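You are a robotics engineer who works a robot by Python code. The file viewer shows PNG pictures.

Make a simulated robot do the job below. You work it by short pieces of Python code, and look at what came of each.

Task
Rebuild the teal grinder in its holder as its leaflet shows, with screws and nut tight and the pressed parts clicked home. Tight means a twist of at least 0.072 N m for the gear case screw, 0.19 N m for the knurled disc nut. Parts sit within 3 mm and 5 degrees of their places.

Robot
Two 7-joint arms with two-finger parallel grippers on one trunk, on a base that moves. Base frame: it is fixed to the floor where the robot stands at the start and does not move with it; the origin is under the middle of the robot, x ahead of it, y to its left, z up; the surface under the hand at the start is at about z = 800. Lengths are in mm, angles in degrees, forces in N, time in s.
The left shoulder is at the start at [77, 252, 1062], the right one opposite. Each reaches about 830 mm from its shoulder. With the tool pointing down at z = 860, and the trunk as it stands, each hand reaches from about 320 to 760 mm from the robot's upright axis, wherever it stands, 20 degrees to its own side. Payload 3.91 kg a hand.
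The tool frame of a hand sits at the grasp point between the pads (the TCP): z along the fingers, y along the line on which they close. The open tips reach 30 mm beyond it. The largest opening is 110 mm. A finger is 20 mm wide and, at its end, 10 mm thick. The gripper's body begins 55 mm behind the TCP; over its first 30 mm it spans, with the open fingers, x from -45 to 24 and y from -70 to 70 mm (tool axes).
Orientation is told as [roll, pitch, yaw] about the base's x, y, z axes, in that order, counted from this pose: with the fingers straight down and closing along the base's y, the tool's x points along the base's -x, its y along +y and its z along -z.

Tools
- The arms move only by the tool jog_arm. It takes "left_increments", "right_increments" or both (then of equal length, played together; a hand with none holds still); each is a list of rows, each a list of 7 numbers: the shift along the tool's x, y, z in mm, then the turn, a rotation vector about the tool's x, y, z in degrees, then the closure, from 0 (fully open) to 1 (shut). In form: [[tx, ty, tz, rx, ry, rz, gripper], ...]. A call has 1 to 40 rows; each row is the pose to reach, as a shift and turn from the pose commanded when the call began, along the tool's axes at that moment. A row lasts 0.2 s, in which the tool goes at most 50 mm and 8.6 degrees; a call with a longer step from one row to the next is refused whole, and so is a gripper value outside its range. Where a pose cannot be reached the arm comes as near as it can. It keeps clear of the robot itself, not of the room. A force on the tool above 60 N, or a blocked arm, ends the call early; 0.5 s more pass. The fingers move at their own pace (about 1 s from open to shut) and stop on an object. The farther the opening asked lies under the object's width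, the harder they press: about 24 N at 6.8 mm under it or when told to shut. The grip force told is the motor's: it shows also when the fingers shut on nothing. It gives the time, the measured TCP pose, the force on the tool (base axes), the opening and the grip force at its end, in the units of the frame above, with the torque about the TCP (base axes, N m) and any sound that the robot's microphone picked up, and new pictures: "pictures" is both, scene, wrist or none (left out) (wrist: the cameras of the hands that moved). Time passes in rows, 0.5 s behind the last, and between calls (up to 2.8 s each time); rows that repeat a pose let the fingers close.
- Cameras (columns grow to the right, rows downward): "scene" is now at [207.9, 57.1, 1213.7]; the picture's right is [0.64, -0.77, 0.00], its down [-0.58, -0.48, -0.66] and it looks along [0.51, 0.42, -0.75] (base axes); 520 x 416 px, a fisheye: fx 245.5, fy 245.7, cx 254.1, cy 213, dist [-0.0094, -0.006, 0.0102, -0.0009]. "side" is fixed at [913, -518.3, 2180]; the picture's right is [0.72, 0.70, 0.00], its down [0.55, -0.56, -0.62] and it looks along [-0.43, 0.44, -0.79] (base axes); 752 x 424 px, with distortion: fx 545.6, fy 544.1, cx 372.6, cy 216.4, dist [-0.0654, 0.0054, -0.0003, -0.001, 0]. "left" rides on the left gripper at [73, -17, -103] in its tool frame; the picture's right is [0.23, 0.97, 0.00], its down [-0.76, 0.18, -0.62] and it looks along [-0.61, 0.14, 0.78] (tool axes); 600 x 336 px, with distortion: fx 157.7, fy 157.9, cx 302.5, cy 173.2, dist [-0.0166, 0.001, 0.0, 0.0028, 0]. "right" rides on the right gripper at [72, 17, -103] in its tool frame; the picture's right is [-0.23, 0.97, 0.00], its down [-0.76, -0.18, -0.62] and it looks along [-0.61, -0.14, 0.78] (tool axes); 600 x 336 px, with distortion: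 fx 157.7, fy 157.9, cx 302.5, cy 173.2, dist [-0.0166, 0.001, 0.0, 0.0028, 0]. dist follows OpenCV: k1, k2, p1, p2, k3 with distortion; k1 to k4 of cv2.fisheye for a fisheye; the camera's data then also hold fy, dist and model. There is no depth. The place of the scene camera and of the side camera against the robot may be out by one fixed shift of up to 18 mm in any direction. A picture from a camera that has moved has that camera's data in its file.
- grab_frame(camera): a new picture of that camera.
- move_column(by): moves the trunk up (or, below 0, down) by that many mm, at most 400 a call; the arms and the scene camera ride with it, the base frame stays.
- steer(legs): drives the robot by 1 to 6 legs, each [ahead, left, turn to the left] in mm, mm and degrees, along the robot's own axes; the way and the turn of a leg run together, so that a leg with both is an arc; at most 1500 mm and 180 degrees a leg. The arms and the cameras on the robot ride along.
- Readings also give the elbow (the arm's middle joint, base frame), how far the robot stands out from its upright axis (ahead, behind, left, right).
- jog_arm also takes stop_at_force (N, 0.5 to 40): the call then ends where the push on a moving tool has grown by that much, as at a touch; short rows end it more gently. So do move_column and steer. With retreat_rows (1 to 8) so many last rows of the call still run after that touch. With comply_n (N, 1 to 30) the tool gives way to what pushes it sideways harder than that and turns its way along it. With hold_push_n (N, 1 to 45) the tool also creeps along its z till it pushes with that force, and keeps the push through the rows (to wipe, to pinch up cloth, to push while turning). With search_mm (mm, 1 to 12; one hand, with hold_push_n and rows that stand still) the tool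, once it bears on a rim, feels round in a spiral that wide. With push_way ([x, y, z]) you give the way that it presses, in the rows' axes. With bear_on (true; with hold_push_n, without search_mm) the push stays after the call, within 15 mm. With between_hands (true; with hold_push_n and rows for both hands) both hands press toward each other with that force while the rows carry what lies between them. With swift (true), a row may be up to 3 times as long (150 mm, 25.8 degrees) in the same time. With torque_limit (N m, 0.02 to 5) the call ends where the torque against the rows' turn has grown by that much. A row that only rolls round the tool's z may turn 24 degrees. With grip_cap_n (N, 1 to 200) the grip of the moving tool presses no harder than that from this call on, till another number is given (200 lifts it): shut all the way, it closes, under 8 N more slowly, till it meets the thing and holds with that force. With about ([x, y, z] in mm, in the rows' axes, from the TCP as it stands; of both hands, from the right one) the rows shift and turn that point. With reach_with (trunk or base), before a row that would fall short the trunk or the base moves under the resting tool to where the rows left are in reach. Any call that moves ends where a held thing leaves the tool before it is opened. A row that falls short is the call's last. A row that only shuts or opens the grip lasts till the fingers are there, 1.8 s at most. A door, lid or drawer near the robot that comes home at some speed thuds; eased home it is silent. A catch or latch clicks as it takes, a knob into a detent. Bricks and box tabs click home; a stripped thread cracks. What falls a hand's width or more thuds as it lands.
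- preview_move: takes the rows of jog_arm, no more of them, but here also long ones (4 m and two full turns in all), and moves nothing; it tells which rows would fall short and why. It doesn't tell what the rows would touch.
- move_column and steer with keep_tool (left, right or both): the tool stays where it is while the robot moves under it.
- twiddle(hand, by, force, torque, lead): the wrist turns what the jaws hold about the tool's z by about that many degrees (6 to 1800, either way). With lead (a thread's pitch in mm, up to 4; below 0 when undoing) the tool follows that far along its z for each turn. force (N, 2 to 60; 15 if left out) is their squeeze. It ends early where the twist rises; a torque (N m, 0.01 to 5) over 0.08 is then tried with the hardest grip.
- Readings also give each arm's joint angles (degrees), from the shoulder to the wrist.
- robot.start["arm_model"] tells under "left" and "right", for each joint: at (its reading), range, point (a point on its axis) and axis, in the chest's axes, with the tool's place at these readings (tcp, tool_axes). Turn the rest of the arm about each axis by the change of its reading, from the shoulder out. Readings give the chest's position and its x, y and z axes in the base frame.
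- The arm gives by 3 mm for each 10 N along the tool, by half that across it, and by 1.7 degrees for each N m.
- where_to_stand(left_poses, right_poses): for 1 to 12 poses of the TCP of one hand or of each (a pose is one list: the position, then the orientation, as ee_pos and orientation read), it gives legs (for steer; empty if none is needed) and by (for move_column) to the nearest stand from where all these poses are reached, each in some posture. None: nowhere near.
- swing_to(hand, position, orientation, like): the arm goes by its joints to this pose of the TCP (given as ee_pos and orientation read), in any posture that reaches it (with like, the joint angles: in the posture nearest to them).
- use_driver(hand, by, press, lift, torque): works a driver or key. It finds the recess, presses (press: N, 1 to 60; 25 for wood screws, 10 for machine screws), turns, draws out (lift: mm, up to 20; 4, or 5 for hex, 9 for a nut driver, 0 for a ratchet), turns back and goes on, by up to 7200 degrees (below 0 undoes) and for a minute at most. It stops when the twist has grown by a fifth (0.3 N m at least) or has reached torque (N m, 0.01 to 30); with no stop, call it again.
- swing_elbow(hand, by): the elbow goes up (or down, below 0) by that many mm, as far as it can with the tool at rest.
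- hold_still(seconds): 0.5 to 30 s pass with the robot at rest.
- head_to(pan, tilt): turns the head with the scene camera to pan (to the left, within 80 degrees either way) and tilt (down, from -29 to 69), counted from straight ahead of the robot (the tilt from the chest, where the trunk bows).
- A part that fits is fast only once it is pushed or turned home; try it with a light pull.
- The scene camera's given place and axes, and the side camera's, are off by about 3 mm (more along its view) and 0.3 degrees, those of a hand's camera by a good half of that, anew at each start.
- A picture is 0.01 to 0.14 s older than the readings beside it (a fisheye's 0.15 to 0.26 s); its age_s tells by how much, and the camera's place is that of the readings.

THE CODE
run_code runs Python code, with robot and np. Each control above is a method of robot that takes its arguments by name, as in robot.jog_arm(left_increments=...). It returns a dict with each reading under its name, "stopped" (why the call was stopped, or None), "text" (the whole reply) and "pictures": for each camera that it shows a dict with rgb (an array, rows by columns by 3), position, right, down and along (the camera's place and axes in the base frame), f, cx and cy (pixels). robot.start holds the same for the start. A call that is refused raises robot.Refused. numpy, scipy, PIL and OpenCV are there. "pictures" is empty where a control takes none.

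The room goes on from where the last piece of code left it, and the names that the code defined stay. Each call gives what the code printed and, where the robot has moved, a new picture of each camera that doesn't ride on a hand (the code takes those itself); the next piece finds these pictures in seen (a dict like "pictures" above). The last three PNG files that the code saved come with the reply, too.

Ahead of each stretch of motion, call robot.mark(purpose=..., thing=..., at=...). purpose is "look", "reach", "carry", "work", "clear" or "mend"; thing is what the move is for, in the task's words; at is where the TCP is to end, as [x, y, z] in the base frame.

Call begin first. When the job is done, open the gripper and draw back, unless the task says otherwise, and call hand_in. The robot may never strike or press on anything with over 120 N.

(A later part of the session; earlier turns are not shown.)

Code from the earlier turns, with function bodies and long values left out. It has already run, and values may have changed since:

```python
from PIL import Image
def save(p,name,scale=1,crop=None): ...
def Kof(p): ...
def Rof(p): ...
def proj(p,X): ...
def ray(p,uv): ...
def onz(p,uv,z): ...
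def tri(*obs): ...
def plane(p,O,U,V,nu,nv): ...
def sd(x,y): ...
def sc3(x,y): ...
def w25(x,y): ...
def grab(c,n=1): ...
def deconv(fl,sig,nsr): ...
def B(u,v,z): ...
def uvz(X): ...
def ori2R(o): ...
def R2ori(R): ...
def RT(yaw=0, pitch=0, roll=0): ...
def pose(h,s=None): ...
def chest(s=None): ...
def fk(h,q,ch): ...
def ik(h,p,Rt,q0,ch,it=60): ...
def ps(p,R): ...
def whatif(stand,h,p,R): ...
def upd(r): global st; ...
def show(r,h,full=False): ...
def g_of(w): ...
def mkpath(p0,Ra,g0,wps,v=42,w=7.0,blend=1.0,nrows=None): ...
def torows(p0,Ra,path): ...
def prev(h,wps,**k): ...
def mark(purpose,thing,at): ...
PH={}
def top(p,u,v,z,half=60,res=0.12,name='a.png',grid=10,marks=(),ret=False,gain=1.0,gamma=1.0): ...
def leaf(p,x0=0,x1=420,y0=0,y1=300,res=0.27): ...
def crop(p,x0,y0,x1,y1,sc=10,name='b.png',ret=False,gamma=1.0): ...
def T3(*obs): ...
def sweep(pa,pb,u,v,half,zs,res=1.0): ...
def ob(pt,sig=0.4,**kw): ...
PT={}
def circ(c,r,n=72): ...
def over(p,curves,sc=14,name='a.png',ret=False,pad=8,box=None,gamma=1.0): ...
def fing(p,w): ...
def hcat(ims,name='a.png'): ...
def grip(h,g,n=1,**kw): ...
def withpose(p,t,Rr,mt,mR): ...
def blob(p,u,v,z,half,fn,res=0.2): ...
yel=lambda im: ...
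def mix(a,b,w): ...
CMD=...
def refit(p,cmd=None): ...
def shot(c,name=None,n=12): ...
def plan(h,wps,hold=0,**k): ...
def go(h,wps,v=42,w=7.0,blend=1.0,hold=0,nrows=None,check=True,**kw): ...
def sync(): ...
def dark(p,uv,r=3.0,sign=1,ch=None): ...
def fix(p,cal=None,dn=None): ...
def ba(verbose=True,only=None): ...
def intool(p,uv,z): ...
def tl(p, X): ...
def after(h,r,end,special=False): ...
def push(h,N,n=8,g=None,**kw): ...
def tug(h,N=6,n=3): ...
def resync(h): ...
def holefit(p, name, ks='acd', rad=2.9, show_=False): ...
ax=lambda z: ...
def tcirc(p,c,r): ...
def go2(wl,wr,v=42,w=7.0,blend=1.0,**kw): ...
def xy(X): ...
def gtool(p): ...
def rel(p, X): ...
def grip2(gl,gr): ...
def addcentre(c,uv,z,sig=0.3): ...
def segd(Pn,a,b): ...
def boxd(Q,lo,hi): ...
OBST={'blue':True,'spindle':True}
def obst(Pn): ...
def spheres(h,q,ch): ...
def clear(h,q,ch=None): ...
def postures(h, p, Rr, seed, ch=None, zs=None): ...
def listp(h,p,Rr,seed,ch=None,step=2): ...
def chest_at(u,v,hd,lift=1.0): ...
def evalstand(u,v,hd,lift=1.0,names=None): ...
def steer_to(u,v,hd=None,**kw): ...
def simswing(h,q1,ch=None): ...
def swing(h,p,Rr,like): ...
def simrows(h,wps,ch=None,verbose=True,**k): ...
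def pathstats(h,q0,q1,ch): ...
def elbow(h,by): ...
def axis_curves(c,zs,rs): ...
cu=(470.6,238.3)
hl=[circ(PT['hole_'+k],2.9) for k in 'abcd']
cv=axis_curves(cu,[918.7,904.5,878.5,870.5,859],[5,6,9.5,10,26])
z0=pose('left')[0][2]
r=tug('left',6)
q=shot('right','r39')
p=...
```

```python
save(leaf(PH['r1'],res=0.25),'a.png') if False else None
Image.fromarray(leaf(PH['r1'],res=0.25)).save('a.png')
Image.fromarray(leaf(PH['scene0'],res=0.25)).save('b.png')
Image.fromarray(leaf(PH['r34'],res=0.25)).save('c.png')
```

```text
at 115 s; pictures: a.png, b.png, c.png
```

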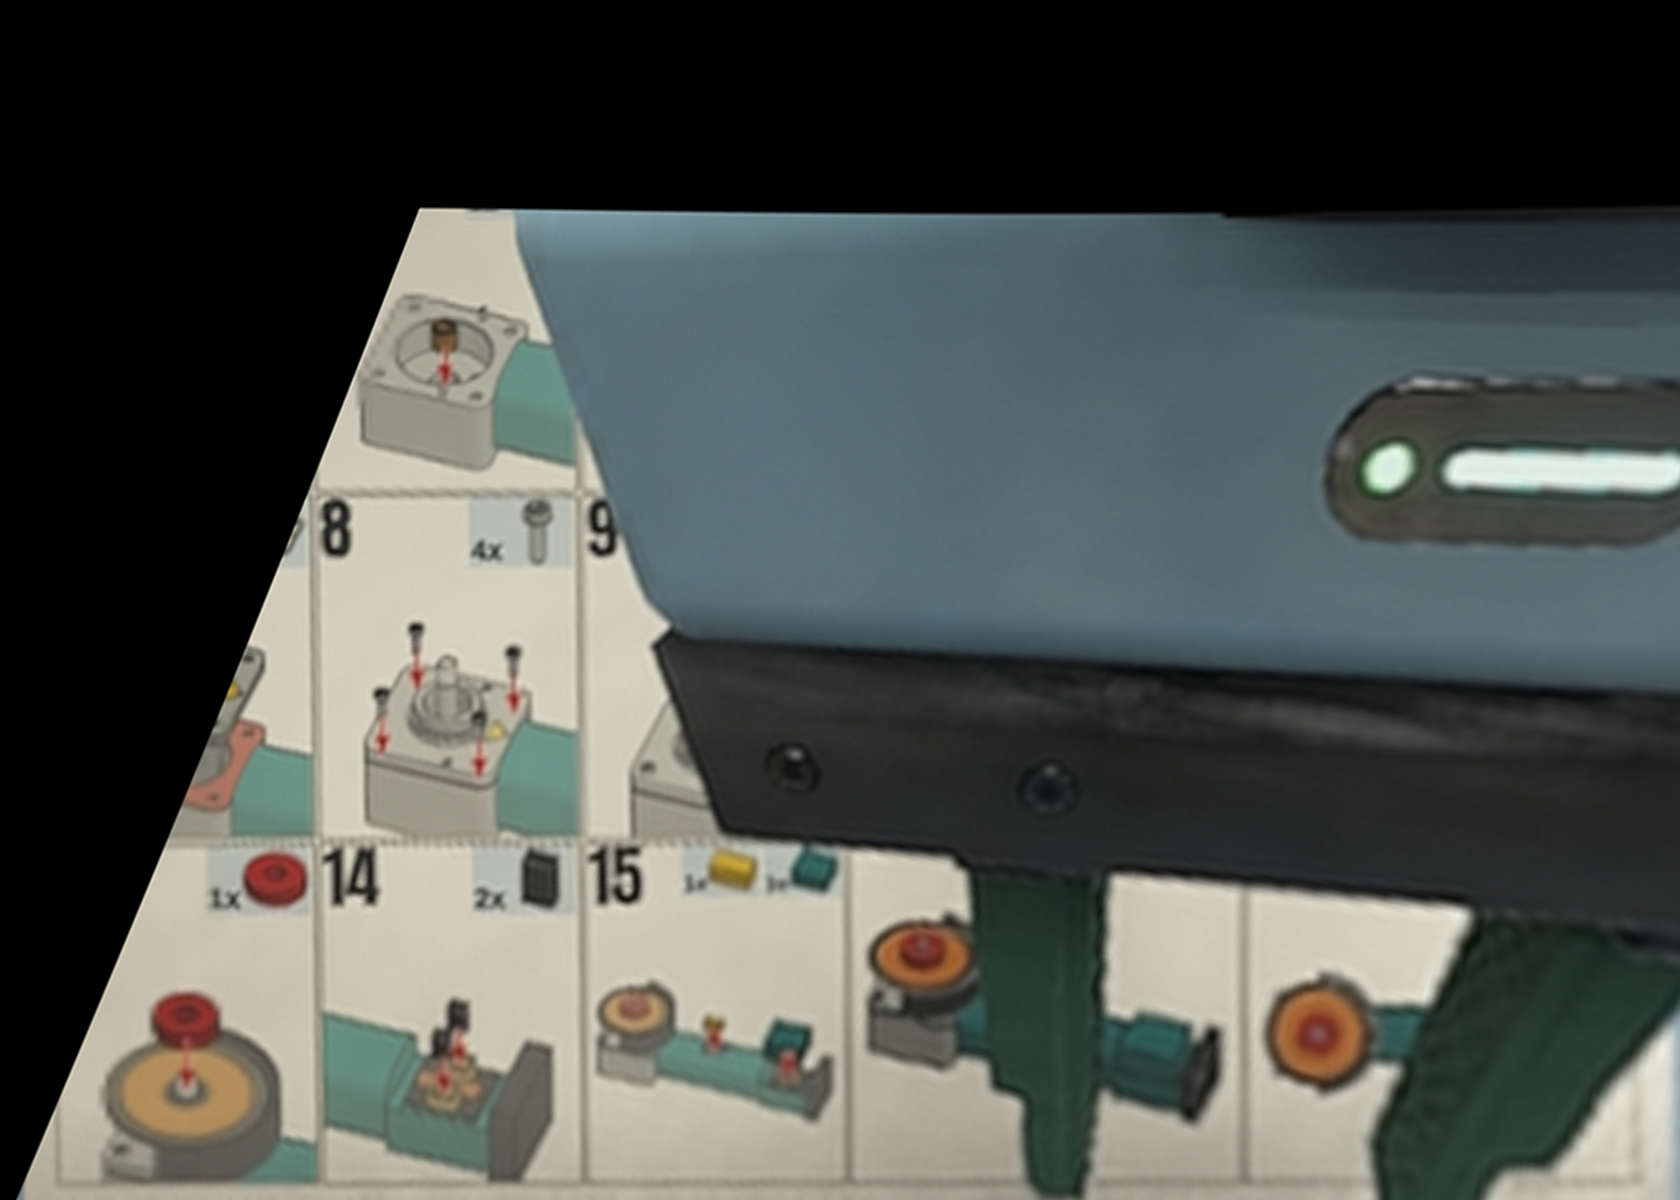

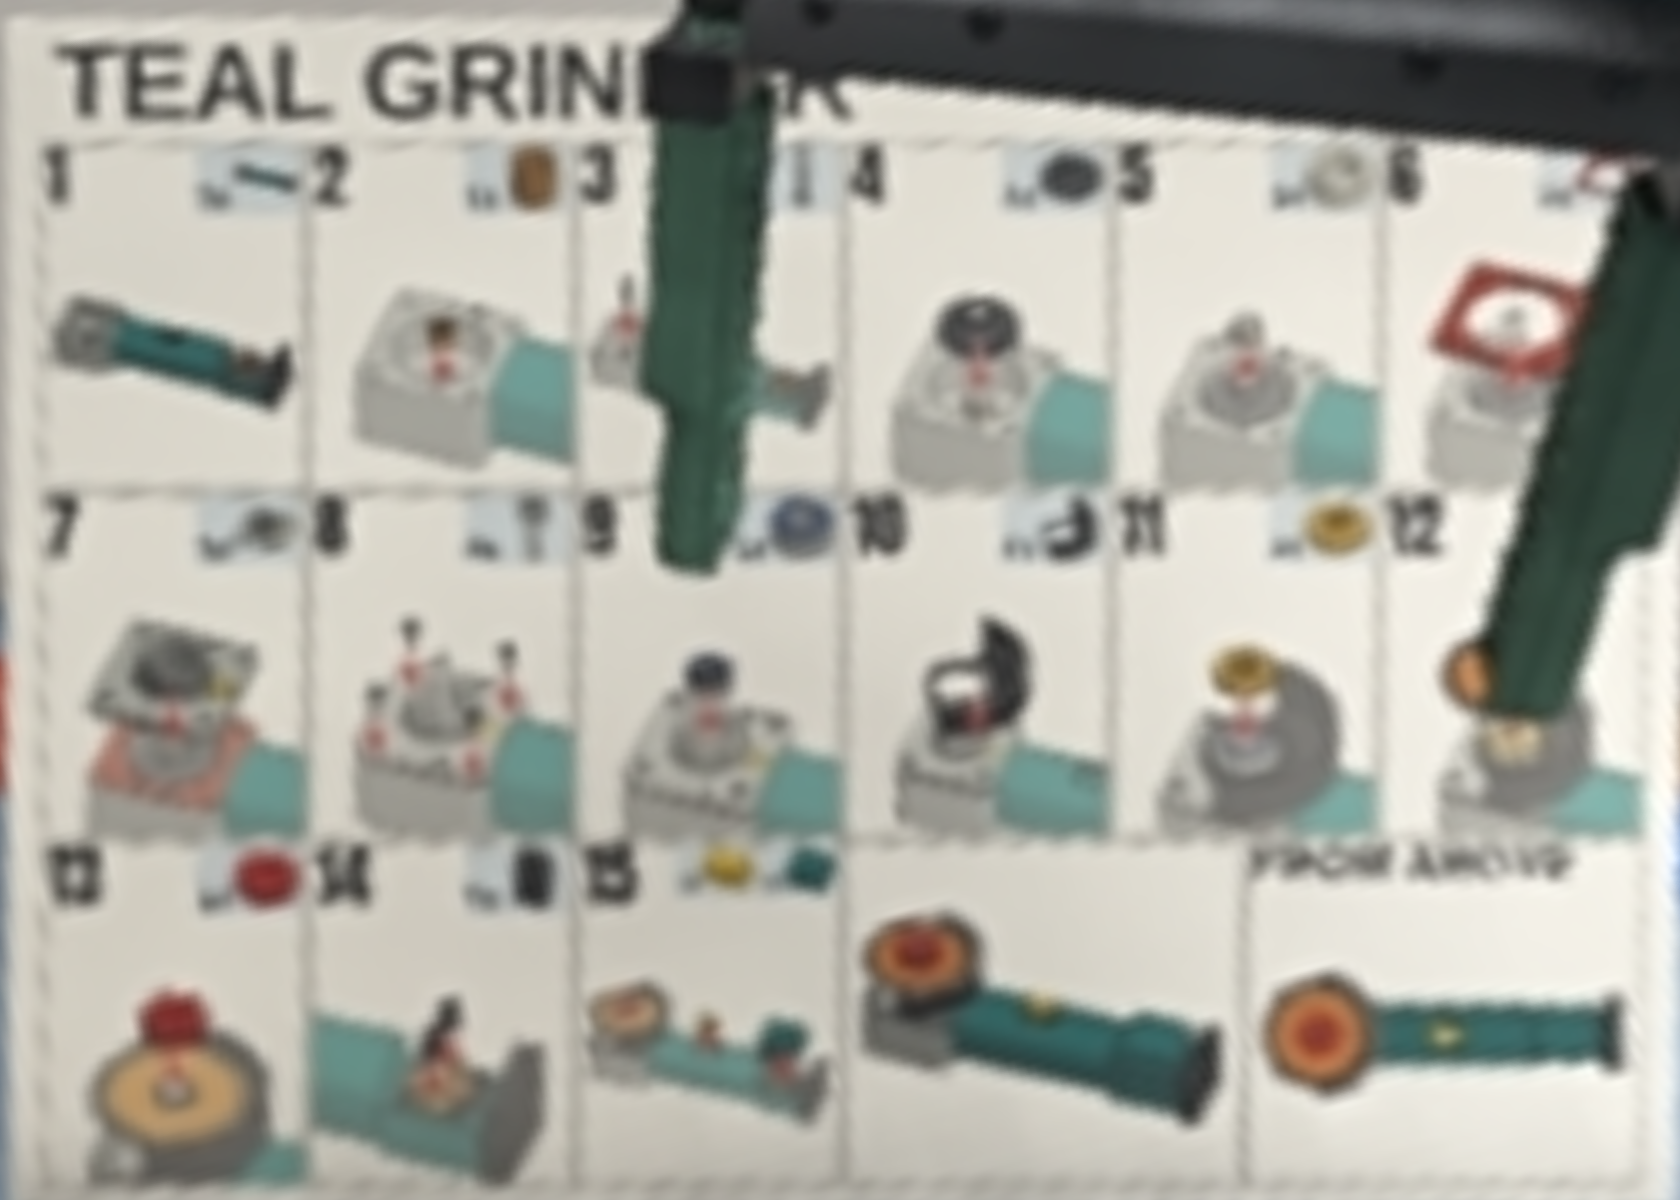

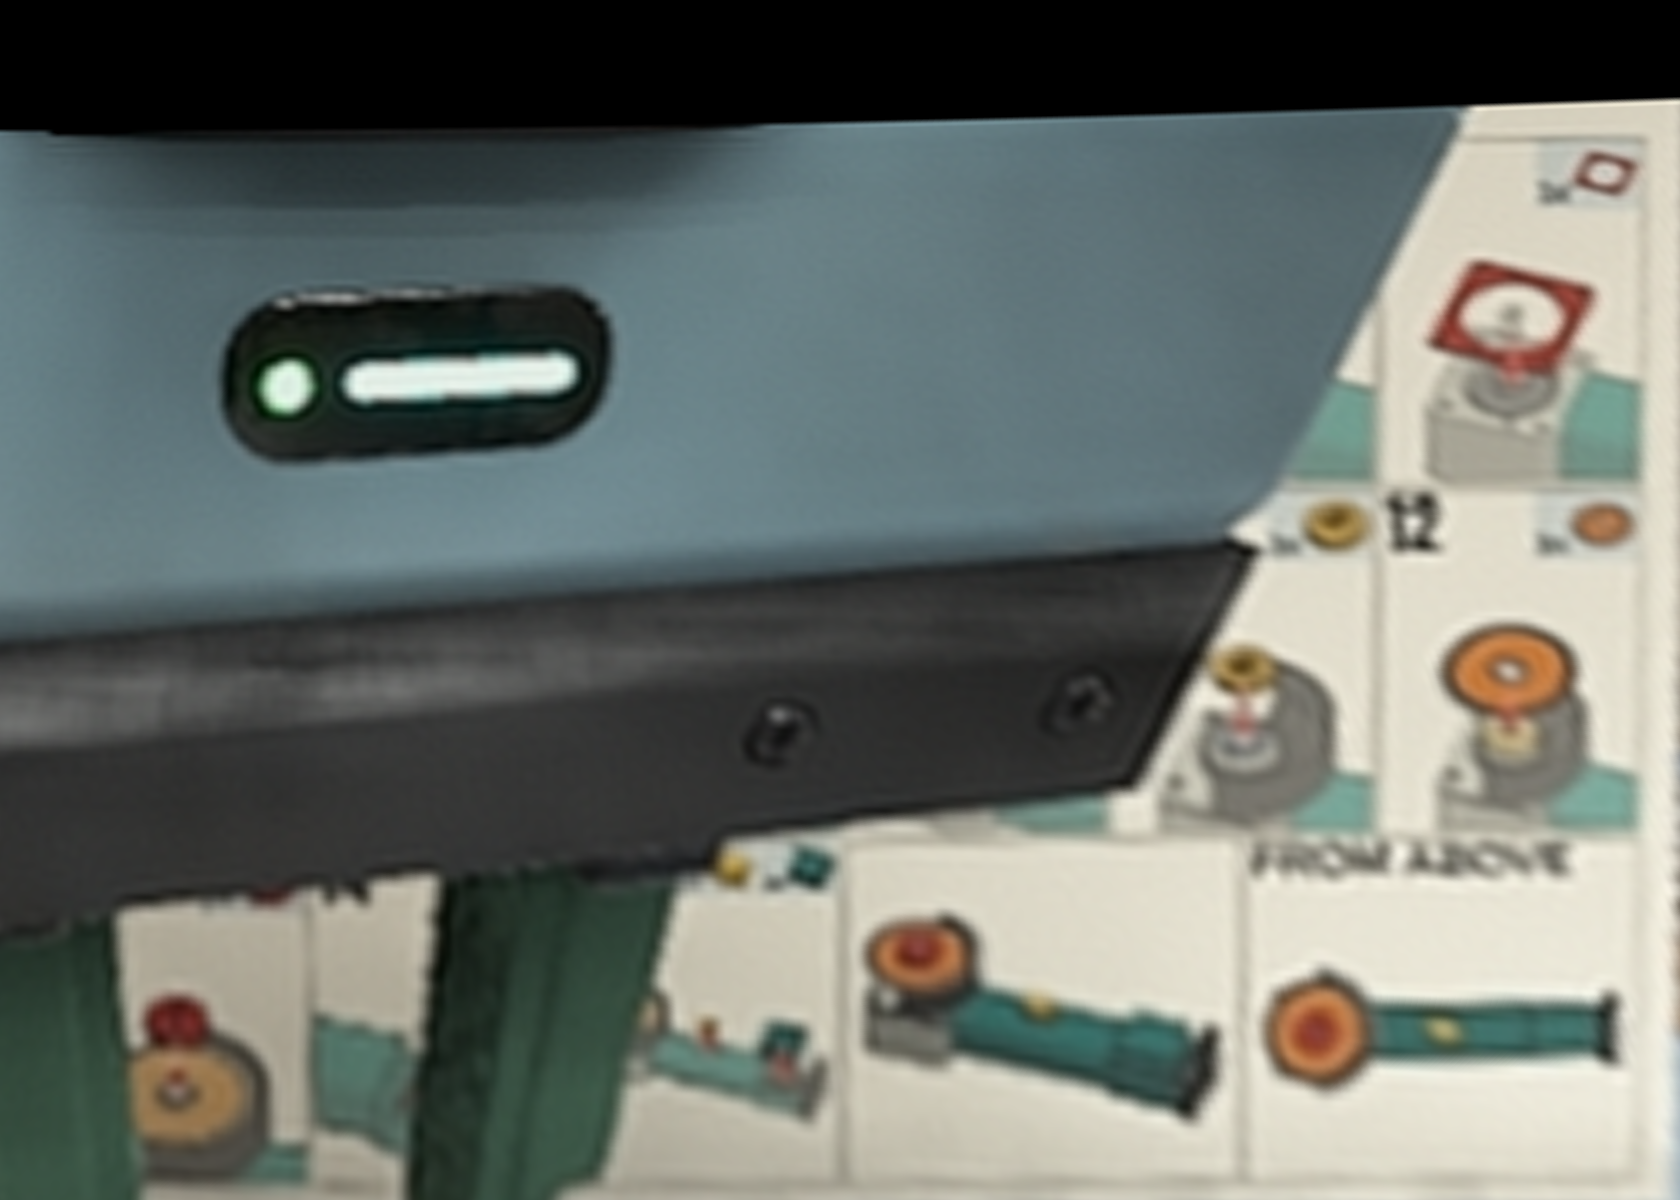

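```python
s=shot('scene','s39'); d=shot('side','d39')
ims=[top(PH[k],788,177,801.5,half=65,res=0.21,ret=True) for k in ['r22','r23','s39']]
hcat(ims)
ims=[top(PH[k],788,177,801.5,half=65,res=0.21,ret=True) for k in ['d39','left0','s22']]
hcat(ims,'b.png')
```

```text
at 115 s; pictures: a.png, b.png
```

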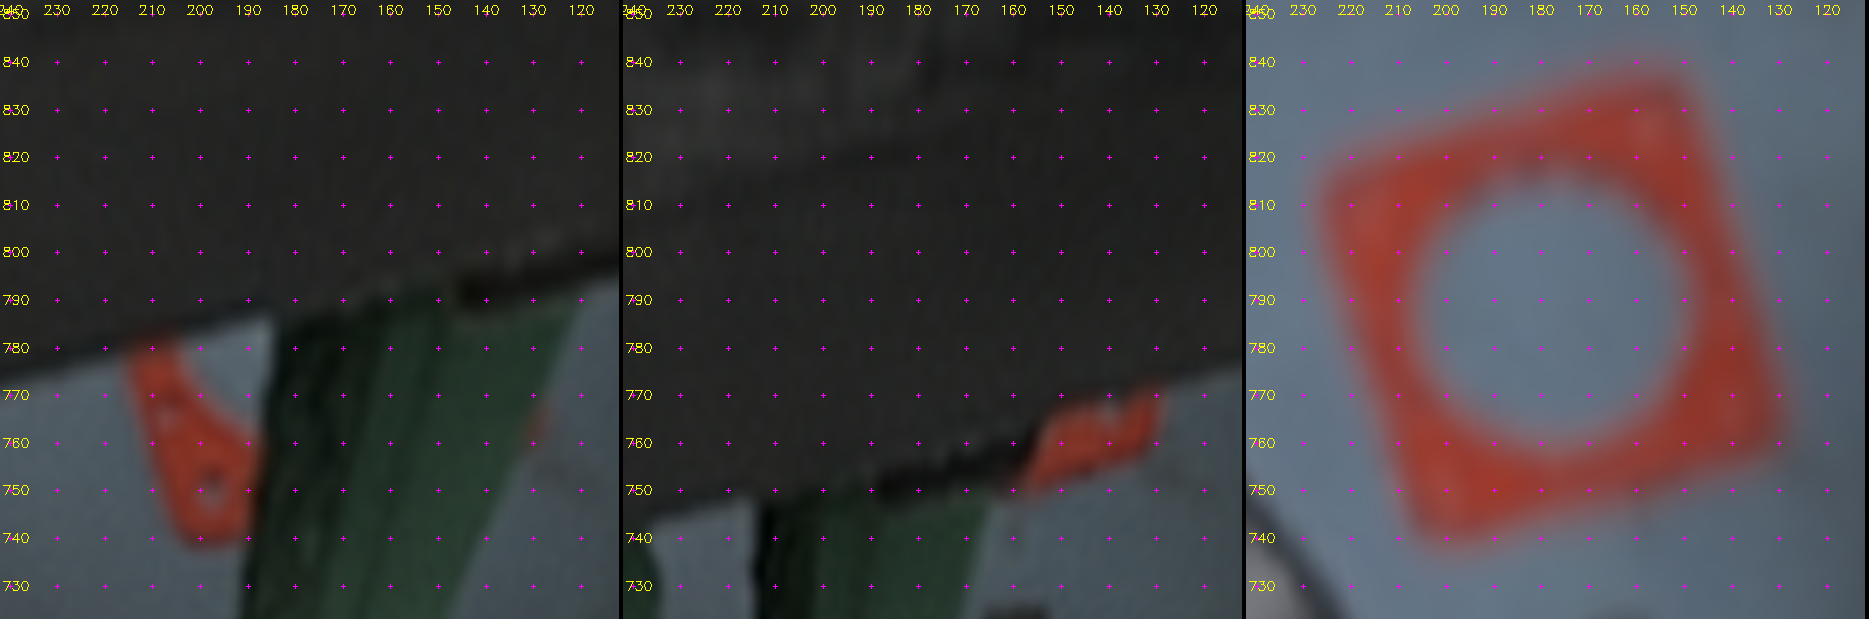

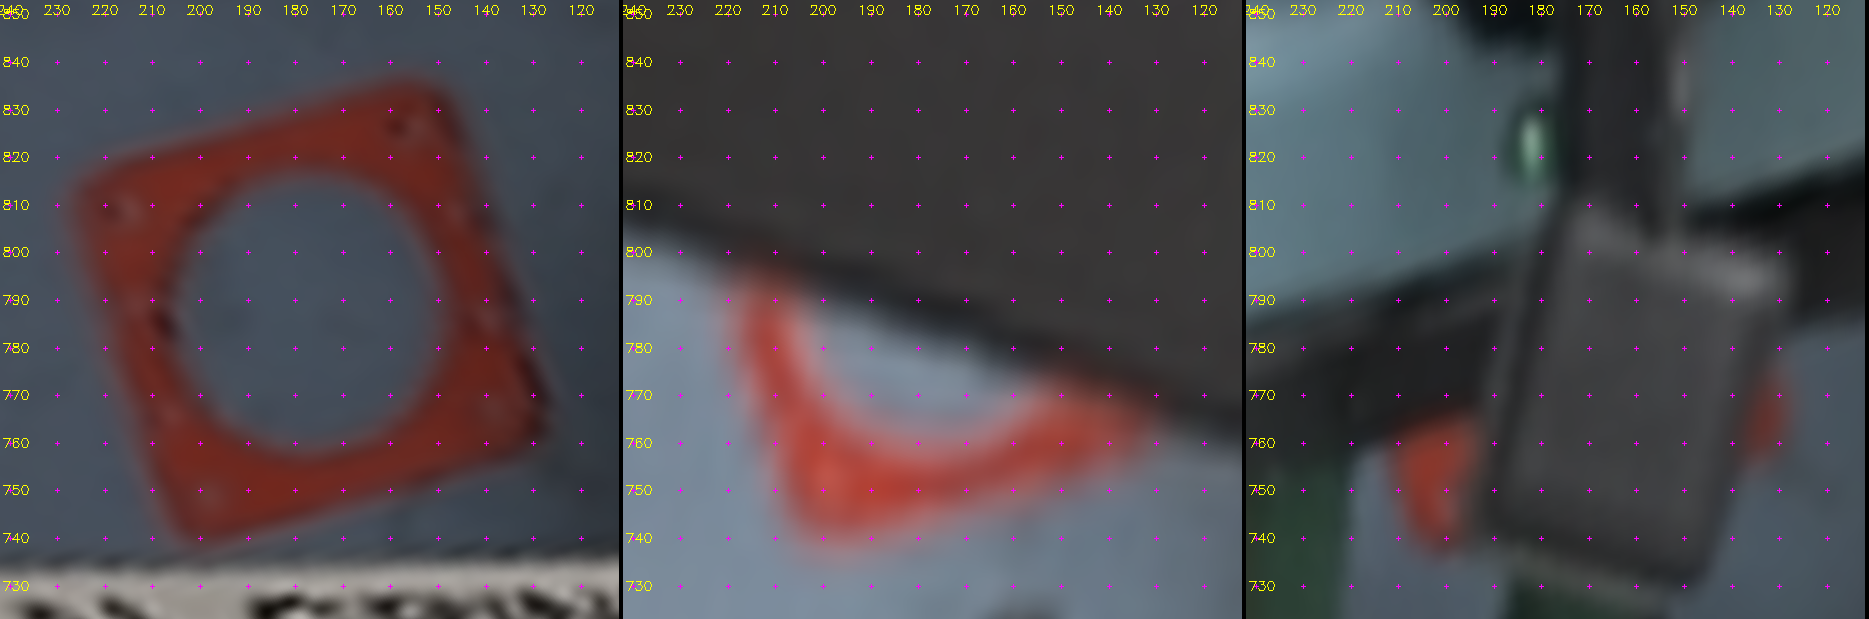

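```python
Rg=RT(17)
wps=[(B(470.3,238.5,913),RT(-54.5),g_of(26)),(B(470.3,238.5,965),RT(-54.5),g_of(34)),(B(620,235,985),RT(-25),g_of(70)),(B(775,215,945),RT(10),g_of(100)),(B(787.5,180,872),Rg,g_of(100))]
q_,w_=simrows('left',wps)
print(prev('left',wps))
```

```text
[470. 239. 917.] [ 110.   40. -125.  137.   69.  -65.   65.] 0 elbow z 1244 [(67, 'orange', 'body'), (89, 'blue', 'fore')]
[470. 238. 922.] [ 110.   40. -125.  137.   70.  -66.   65.] 0 elbow z 1247 [(68, 'orange', 'body'), (93, 'blue', 'fore')]
[473. 238. 951.] [ 114.   41. -123.  139.   75.  -67.   64.] 0 elbow z 1267 [(73, 'orange', 'body'), (107, 'blue', 'body')]
[495. 238. 968.] [ 117.   43. -122.  137.   80.  -68.   62.] 0 elbow z 1279 [(66, 'orange', 'body'), (97, 'blue', 'body')]
[528. 237. 973.] [ 118.   45. -121.  131.   84.  -68.   61.] 0 elbow z 1282 [(52, 'orange', 'body'), (89, 'blue', 'body')]
[562. 236. 977.] [ 118.   45. -120.  125.   87.  -68.   61.] 0 elbow z 1283 [(46, 'orange', 'body'), (86, 'blue', 'body')]
[596. 236. 982.] [ 119.   45. -120.  119.   90.  -68.   61.] 0 elbow z 1284 [(50, 'orange', 'body'), (85, 'blue', 'body')]
[628. 234. 982.] [ 118.   44. -119.  112.   92.  -69.   61.] 0 elbow z 1283 [(60, 'orange', 'body'), (84, 'leaflet', 'body')]
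[658. 230. 975.] [ 116.   42. -119.  105.   94.  -68.   63.] 0 elbow z 1277 [(61, 'leaflet', 'body'), (70, 'orange', 'body')]
[688. 226. 967.] [ 115.   40. -118.   98.   96.  -68.   64.] 0 elbow z 1271 [(48, 'leaflet', 'body'), (84, 'orange', 'body')]
[718. 222. 960.] [ 113.   37. -118.   90.   98.  -68.   65.] 0 elbow z 1263 [(49, 'leaflet', 'body'), (98, 'wall', 'wrist')]
[747. 219. 952.] [ 110.   34. -117.   81.  100.  -68.   66.] 0 elbow z 1254 [(47, 'leaflet', 'body'), (69, 'wall', 'wrist')]
[772. 212. 939.] [ 108.   31. -117.   72.  101.  -68.   67.] 0 elbow z 1240 [(45, 'wall', 'wrist'), (57, 'leaflet', 'body')]
[781. 197. 908.] [ 103.   26. -117.   65.  102.  -66.   69.] 0 elbow z 1218 [(34, 'leaflet', 'cam'), (35, 'wall', 'wrist')]
[786. 184. 881.] [ 100.   22. -117.   58.  102.  -64.   69.] 0 elbow z 1198 [(22, 'leaflet', 'cam'), (30, 'wall', 'wrist')]
[788. 180. 872.] [  98.   21. -117.   56.  103.  -64.   69.] 0 elbow z 1191 [(20, 'leaflet', 'cam'), (29, 'wall', 'wrist')]
every row is in reach
at 115 s; pictures: scene, side
```

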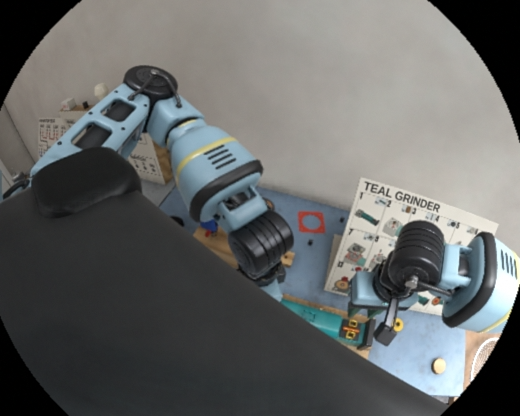

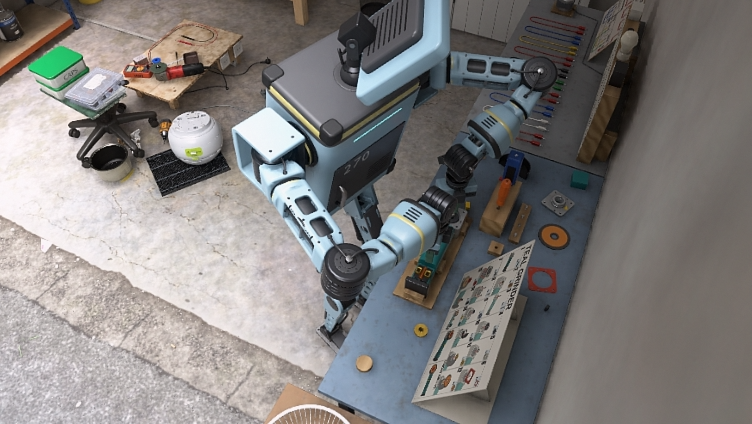

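```python
mark('clear','spindle',B(470.3,238.5,965))
grip('left',g_of(28)); resync('left')
mark('reach','gasket',B(787.5,177.3,831))
wps=[(B(470.3,238.5,972),RT(-54.5),g_of(36)),(B(620,235,985),RT(-25),g_of(70)),(B(775,215,945),RT(10),g_of(98)),(B(787.5,180,868),Rg,g_of(98))]
r=go('left',wps)
p=shot('left','l40'); q=shot('right','r40')
save(p['rgb']) if False else Image.fromarray(p['rgb']).resize((1800,1008),Image.BICUBIC).save('a.png')
hcat([top(p,788,177,801.5,half=65,res=0.14,ret=True),crop(q,435,55,545,150,9,ret=True,gamma=.7)],'b.png')
```

```text
t=116.3 stopped=None left: uvz=[470.4 238.6 914.6] rpy(bench)=[ -0.1   0.2 -54.1] F=[ 0.3 -0.1 -0.1] T=[0.03, 0.01, 0.02] w=28.3 gf=0.1 q=[109.2, 39.6, -125.7, 136.9, 68.4, -65.5, 65.6] elbow=[ 581.3  491.2 1244.2]
   | left joints allow a turn about the tool's z of: [240.0, -110.0]
t=119.8 stopped=None left: uvz=[786.8 181.7 868.9] rpy(bench)=[ 0.2  0.1 17.1] F=[ 0.3 -0.  -1.1] T=[0.03, -0.02, 0.01] w=98.0 gf=0.0 q=[97.1, 21.2, -114.4, 55.3, 100.8, -64.9, 68.9] elbow=[ 590.8  384.9 1189.2]
   | left joints allow a turn about the tool's z of: [240.0, -100.0]
    err [-0.7  1.7  0.9] [0.1 0.2 0.1] 15 rows
at 120 s; pictures: scene, side, a.png, b.png
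```

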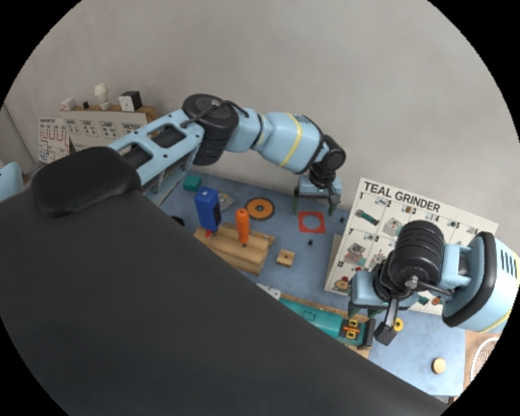

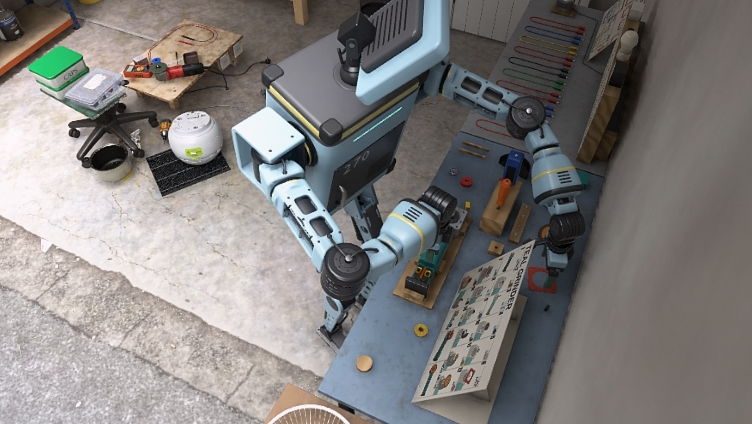

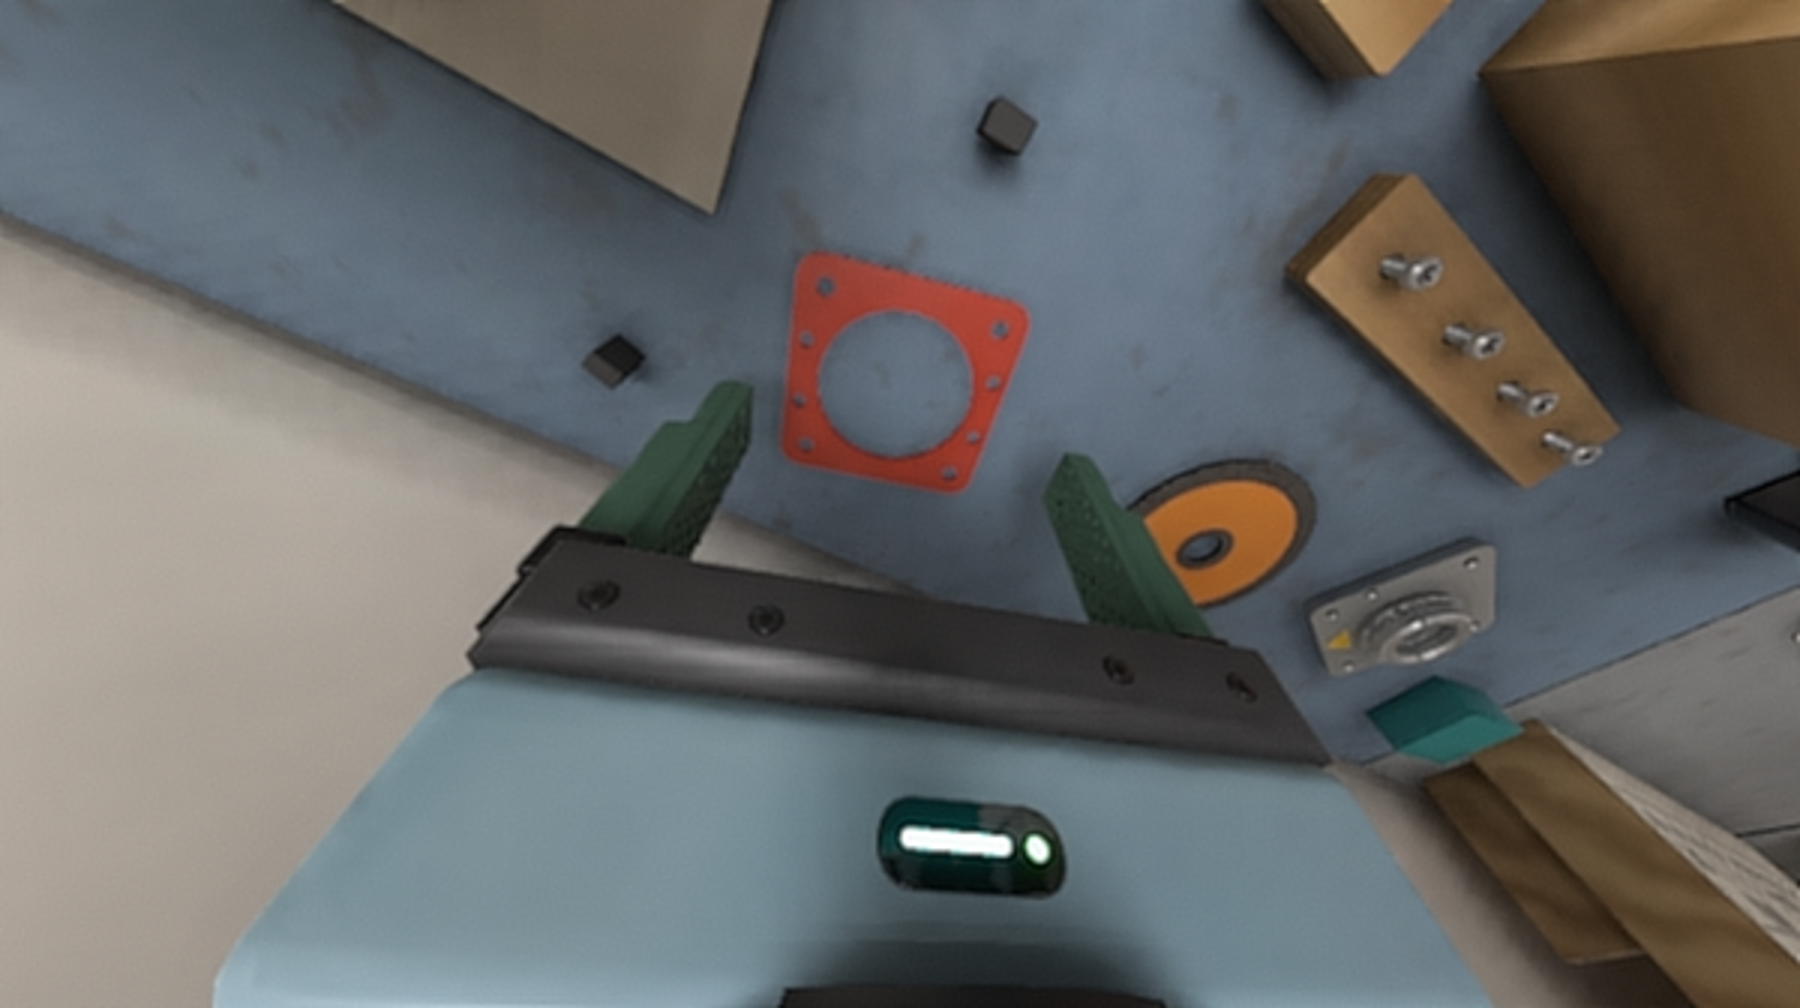

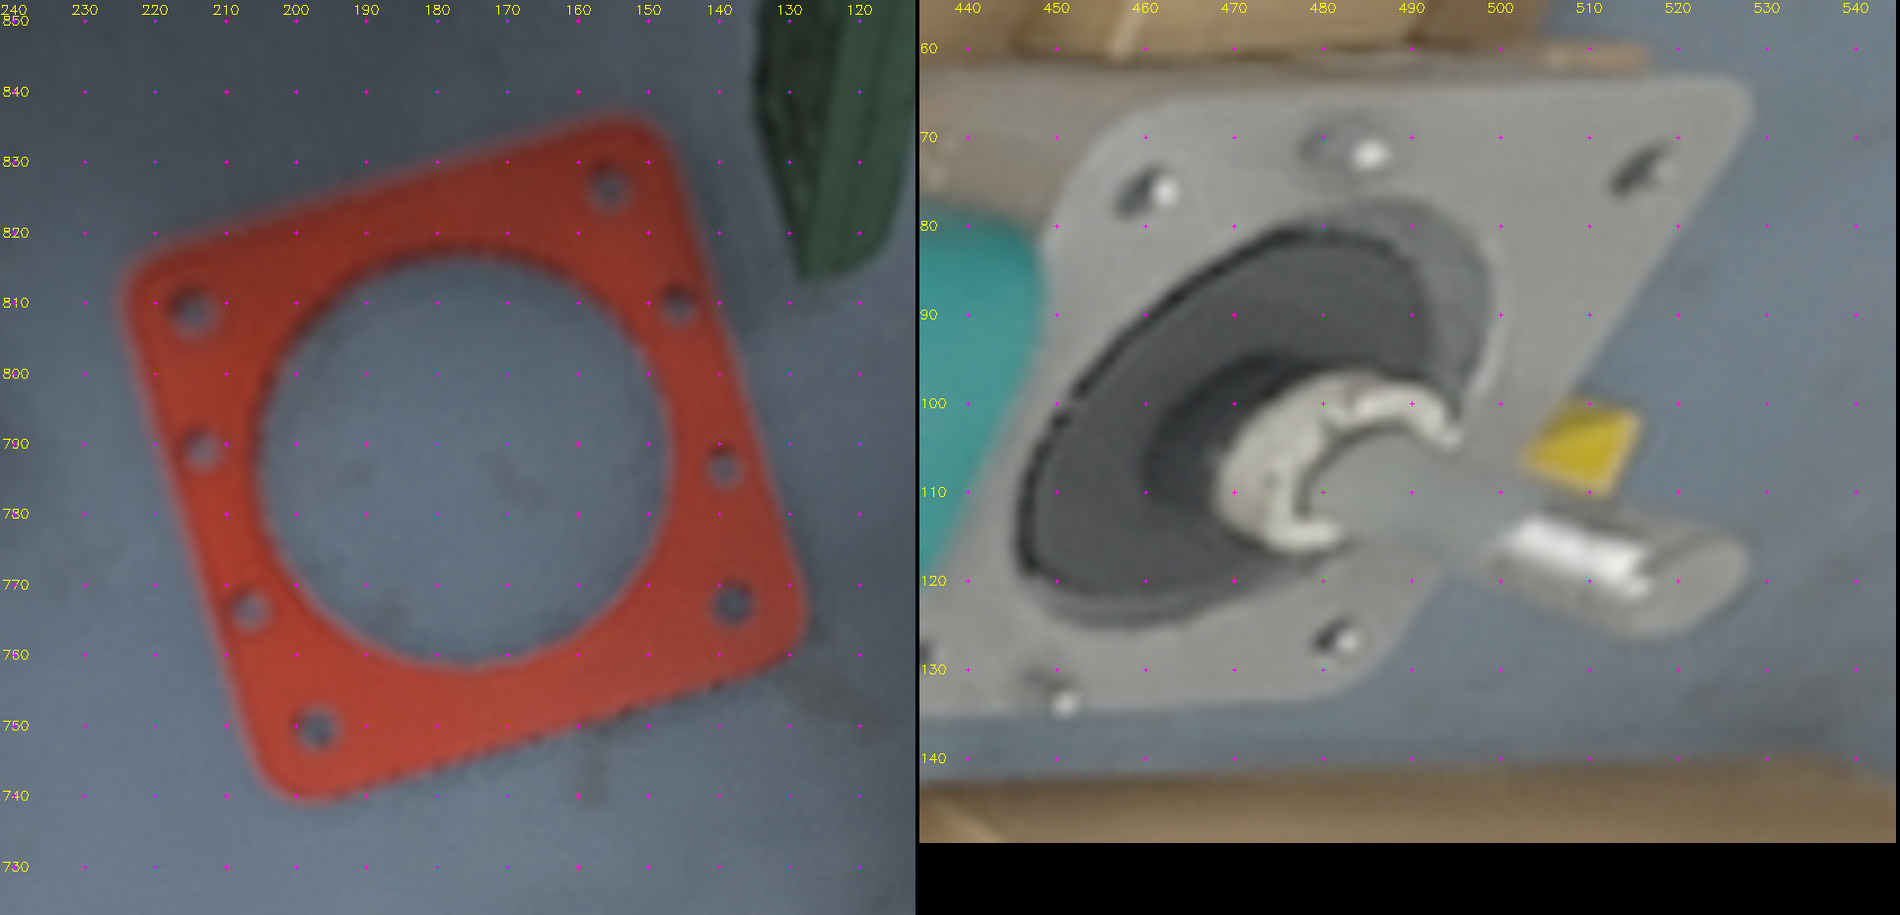

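```python
Rg=RT(16.5)
r=go('left',[(B(788.2,176.0,837),Rg,g_of(92))],v=20)
r=go('left',[(B(788.2,176.0,827),Rg,g_of(92))],v=3,stop_at_force=3)
p=shot('left','l41')
hcat([top(p,788,177,801.5,half=65,res=0.14,ret=True),crop(p,220,80,390,200,6,ret=True)],'b.png')
```

```text
t=120.8 stopped=None left: uvz=[787.9 177.5 838.7] rpy(bench)=[ 0.1  0.3 16.6] F=[-0.4 -0.3  0.5] T=[0.01, -0.01, -0.01] w=92.4 gf=0.0 q=[93.9, 18.0, -115.4, 49.2, 102.3, -62.6, 65.8] elbow=[ 585.7  366.5 1166.4]
   | left joints allow a turn about the tool's z of: [230.0, -110.0]
    err [-0.3  1.5  1.7] [-0.09  0.3   0.1 ] 4 rows
t=122.7 stopped=stopped in row 6 (left hand): the force on the tool changed by as much as was asked; the commanded pose now lies on the row's line, as far along as the tool got left: uvz=[788.2 176.5 830. ] rpy(bench)=[ 0.1 -0.2 16.6] F=[-0.3  0.3  1.7] T=[-0.02, 0.01, -0.06] w=92.4 gf=0.1 q=[93.0, 17.5, -115.4, 48.4, 101.5, -61.8, 65.9] elbow=[ 586.4  361.7 1159.7]
   | left joints allow a turn about the tool's z of: [230.0, -110.0]
   | stopped in row 6 (left hand): the force on the tool changed by as much as was asked; the commanded pose now lies on the row's line, as far along as the tool got
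    err [0.  0.5 3. ] [ 0.2 -0.1  0.1] 6 rows
at 123 s; pictures: scene, side, b.png
```

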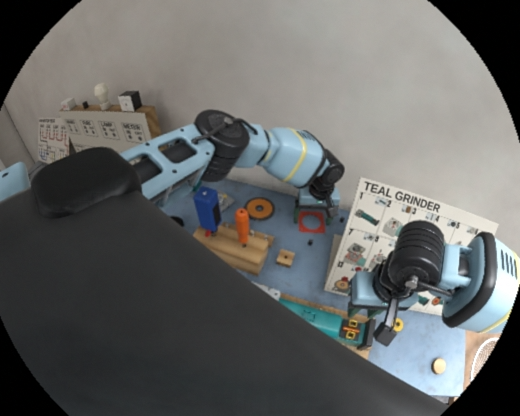

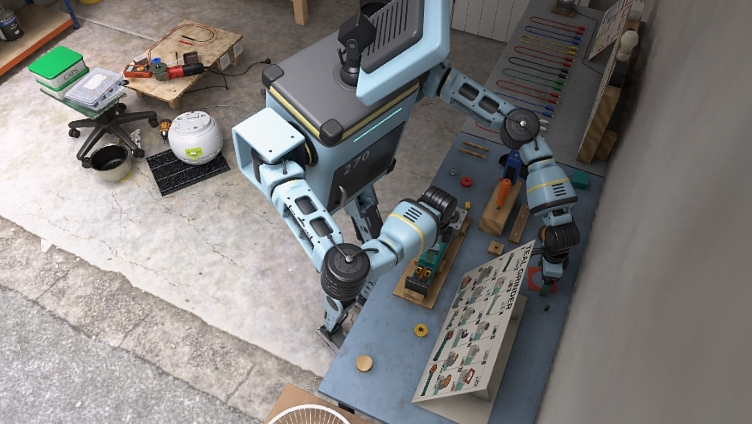

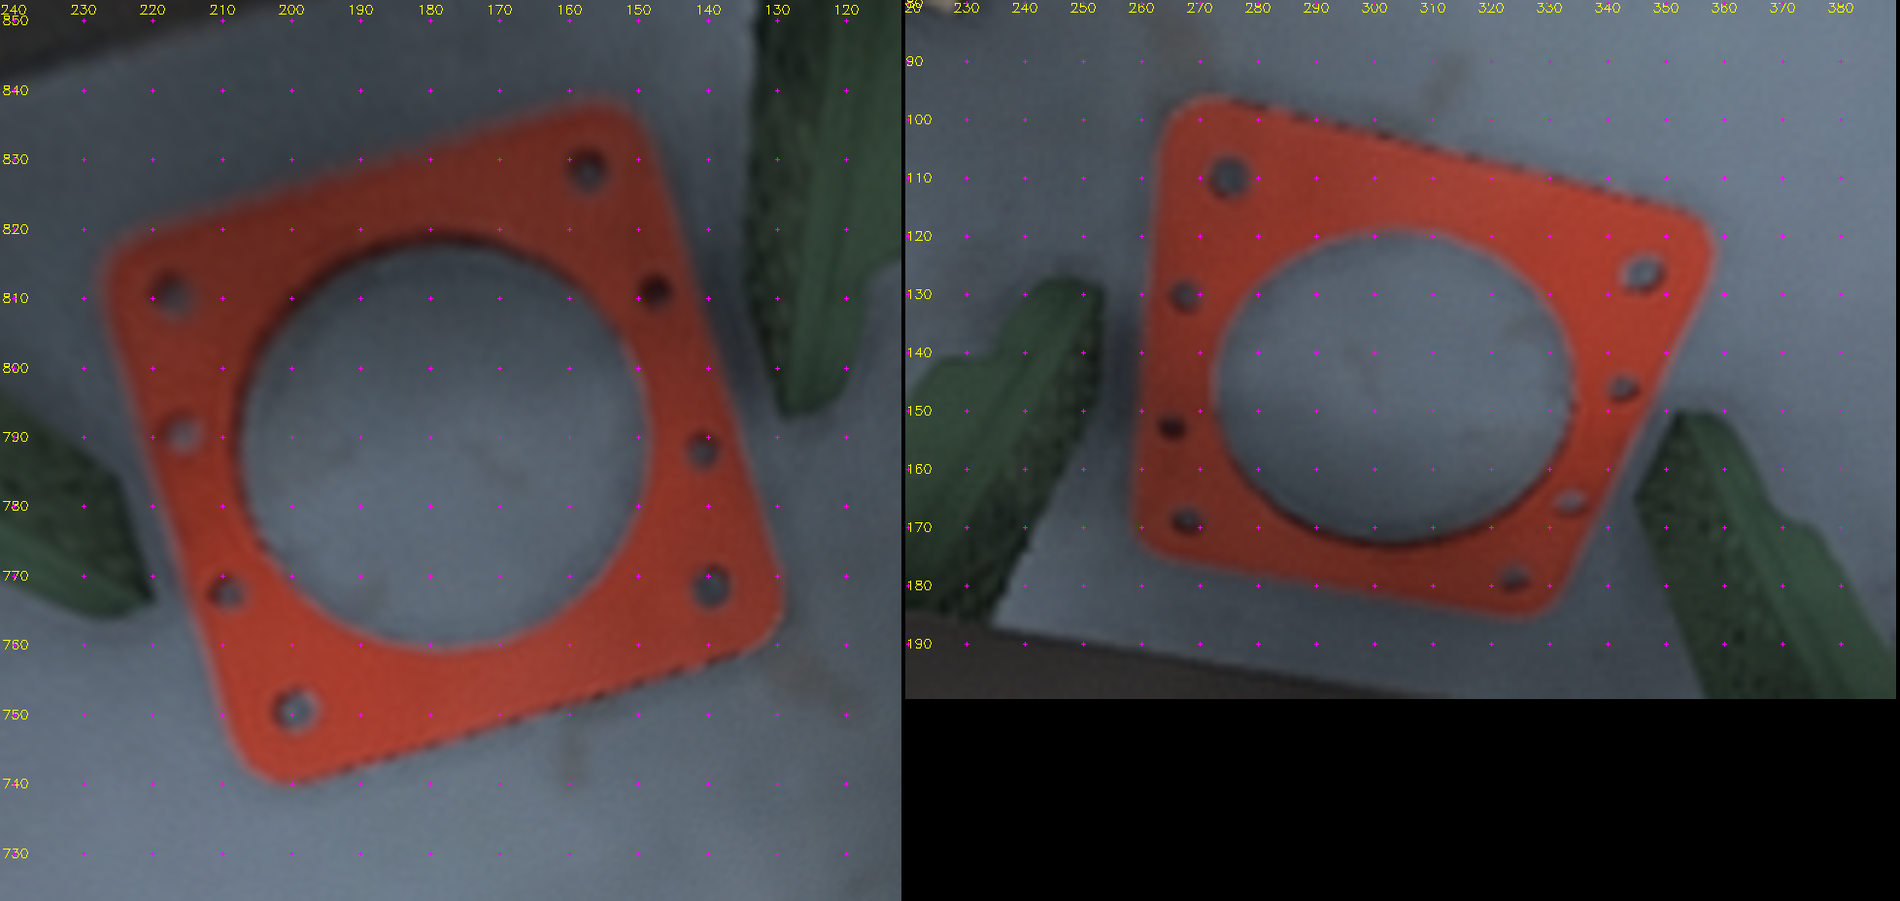

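```python
r=push('left',3,n=6,g=1.0,grip_cap_n=14)
p=shot('left','l42')
hcat([crop(p,220,80,390,200,8,ret=True)],'b.png')
```

```text
t=124.8 stopped=None left: uvz=[788.6 176.8 829.9] rpy(bench)=[ 0.  -0.2 16.6] F=[0.4 0.1 1.8] T=[-0.06, 0.02, 0.0] w=81.6 gf=13.8 q=[92.9, 17.5, -115.2, 48.2, 101.5, -61.8, 65.7] elbow=[ 587.   361.7 1157.7]
   | left joints allow a turn about the tool's z of: [230.0, -110.0]
at 125 s; pictures: scene, side, b.png
```

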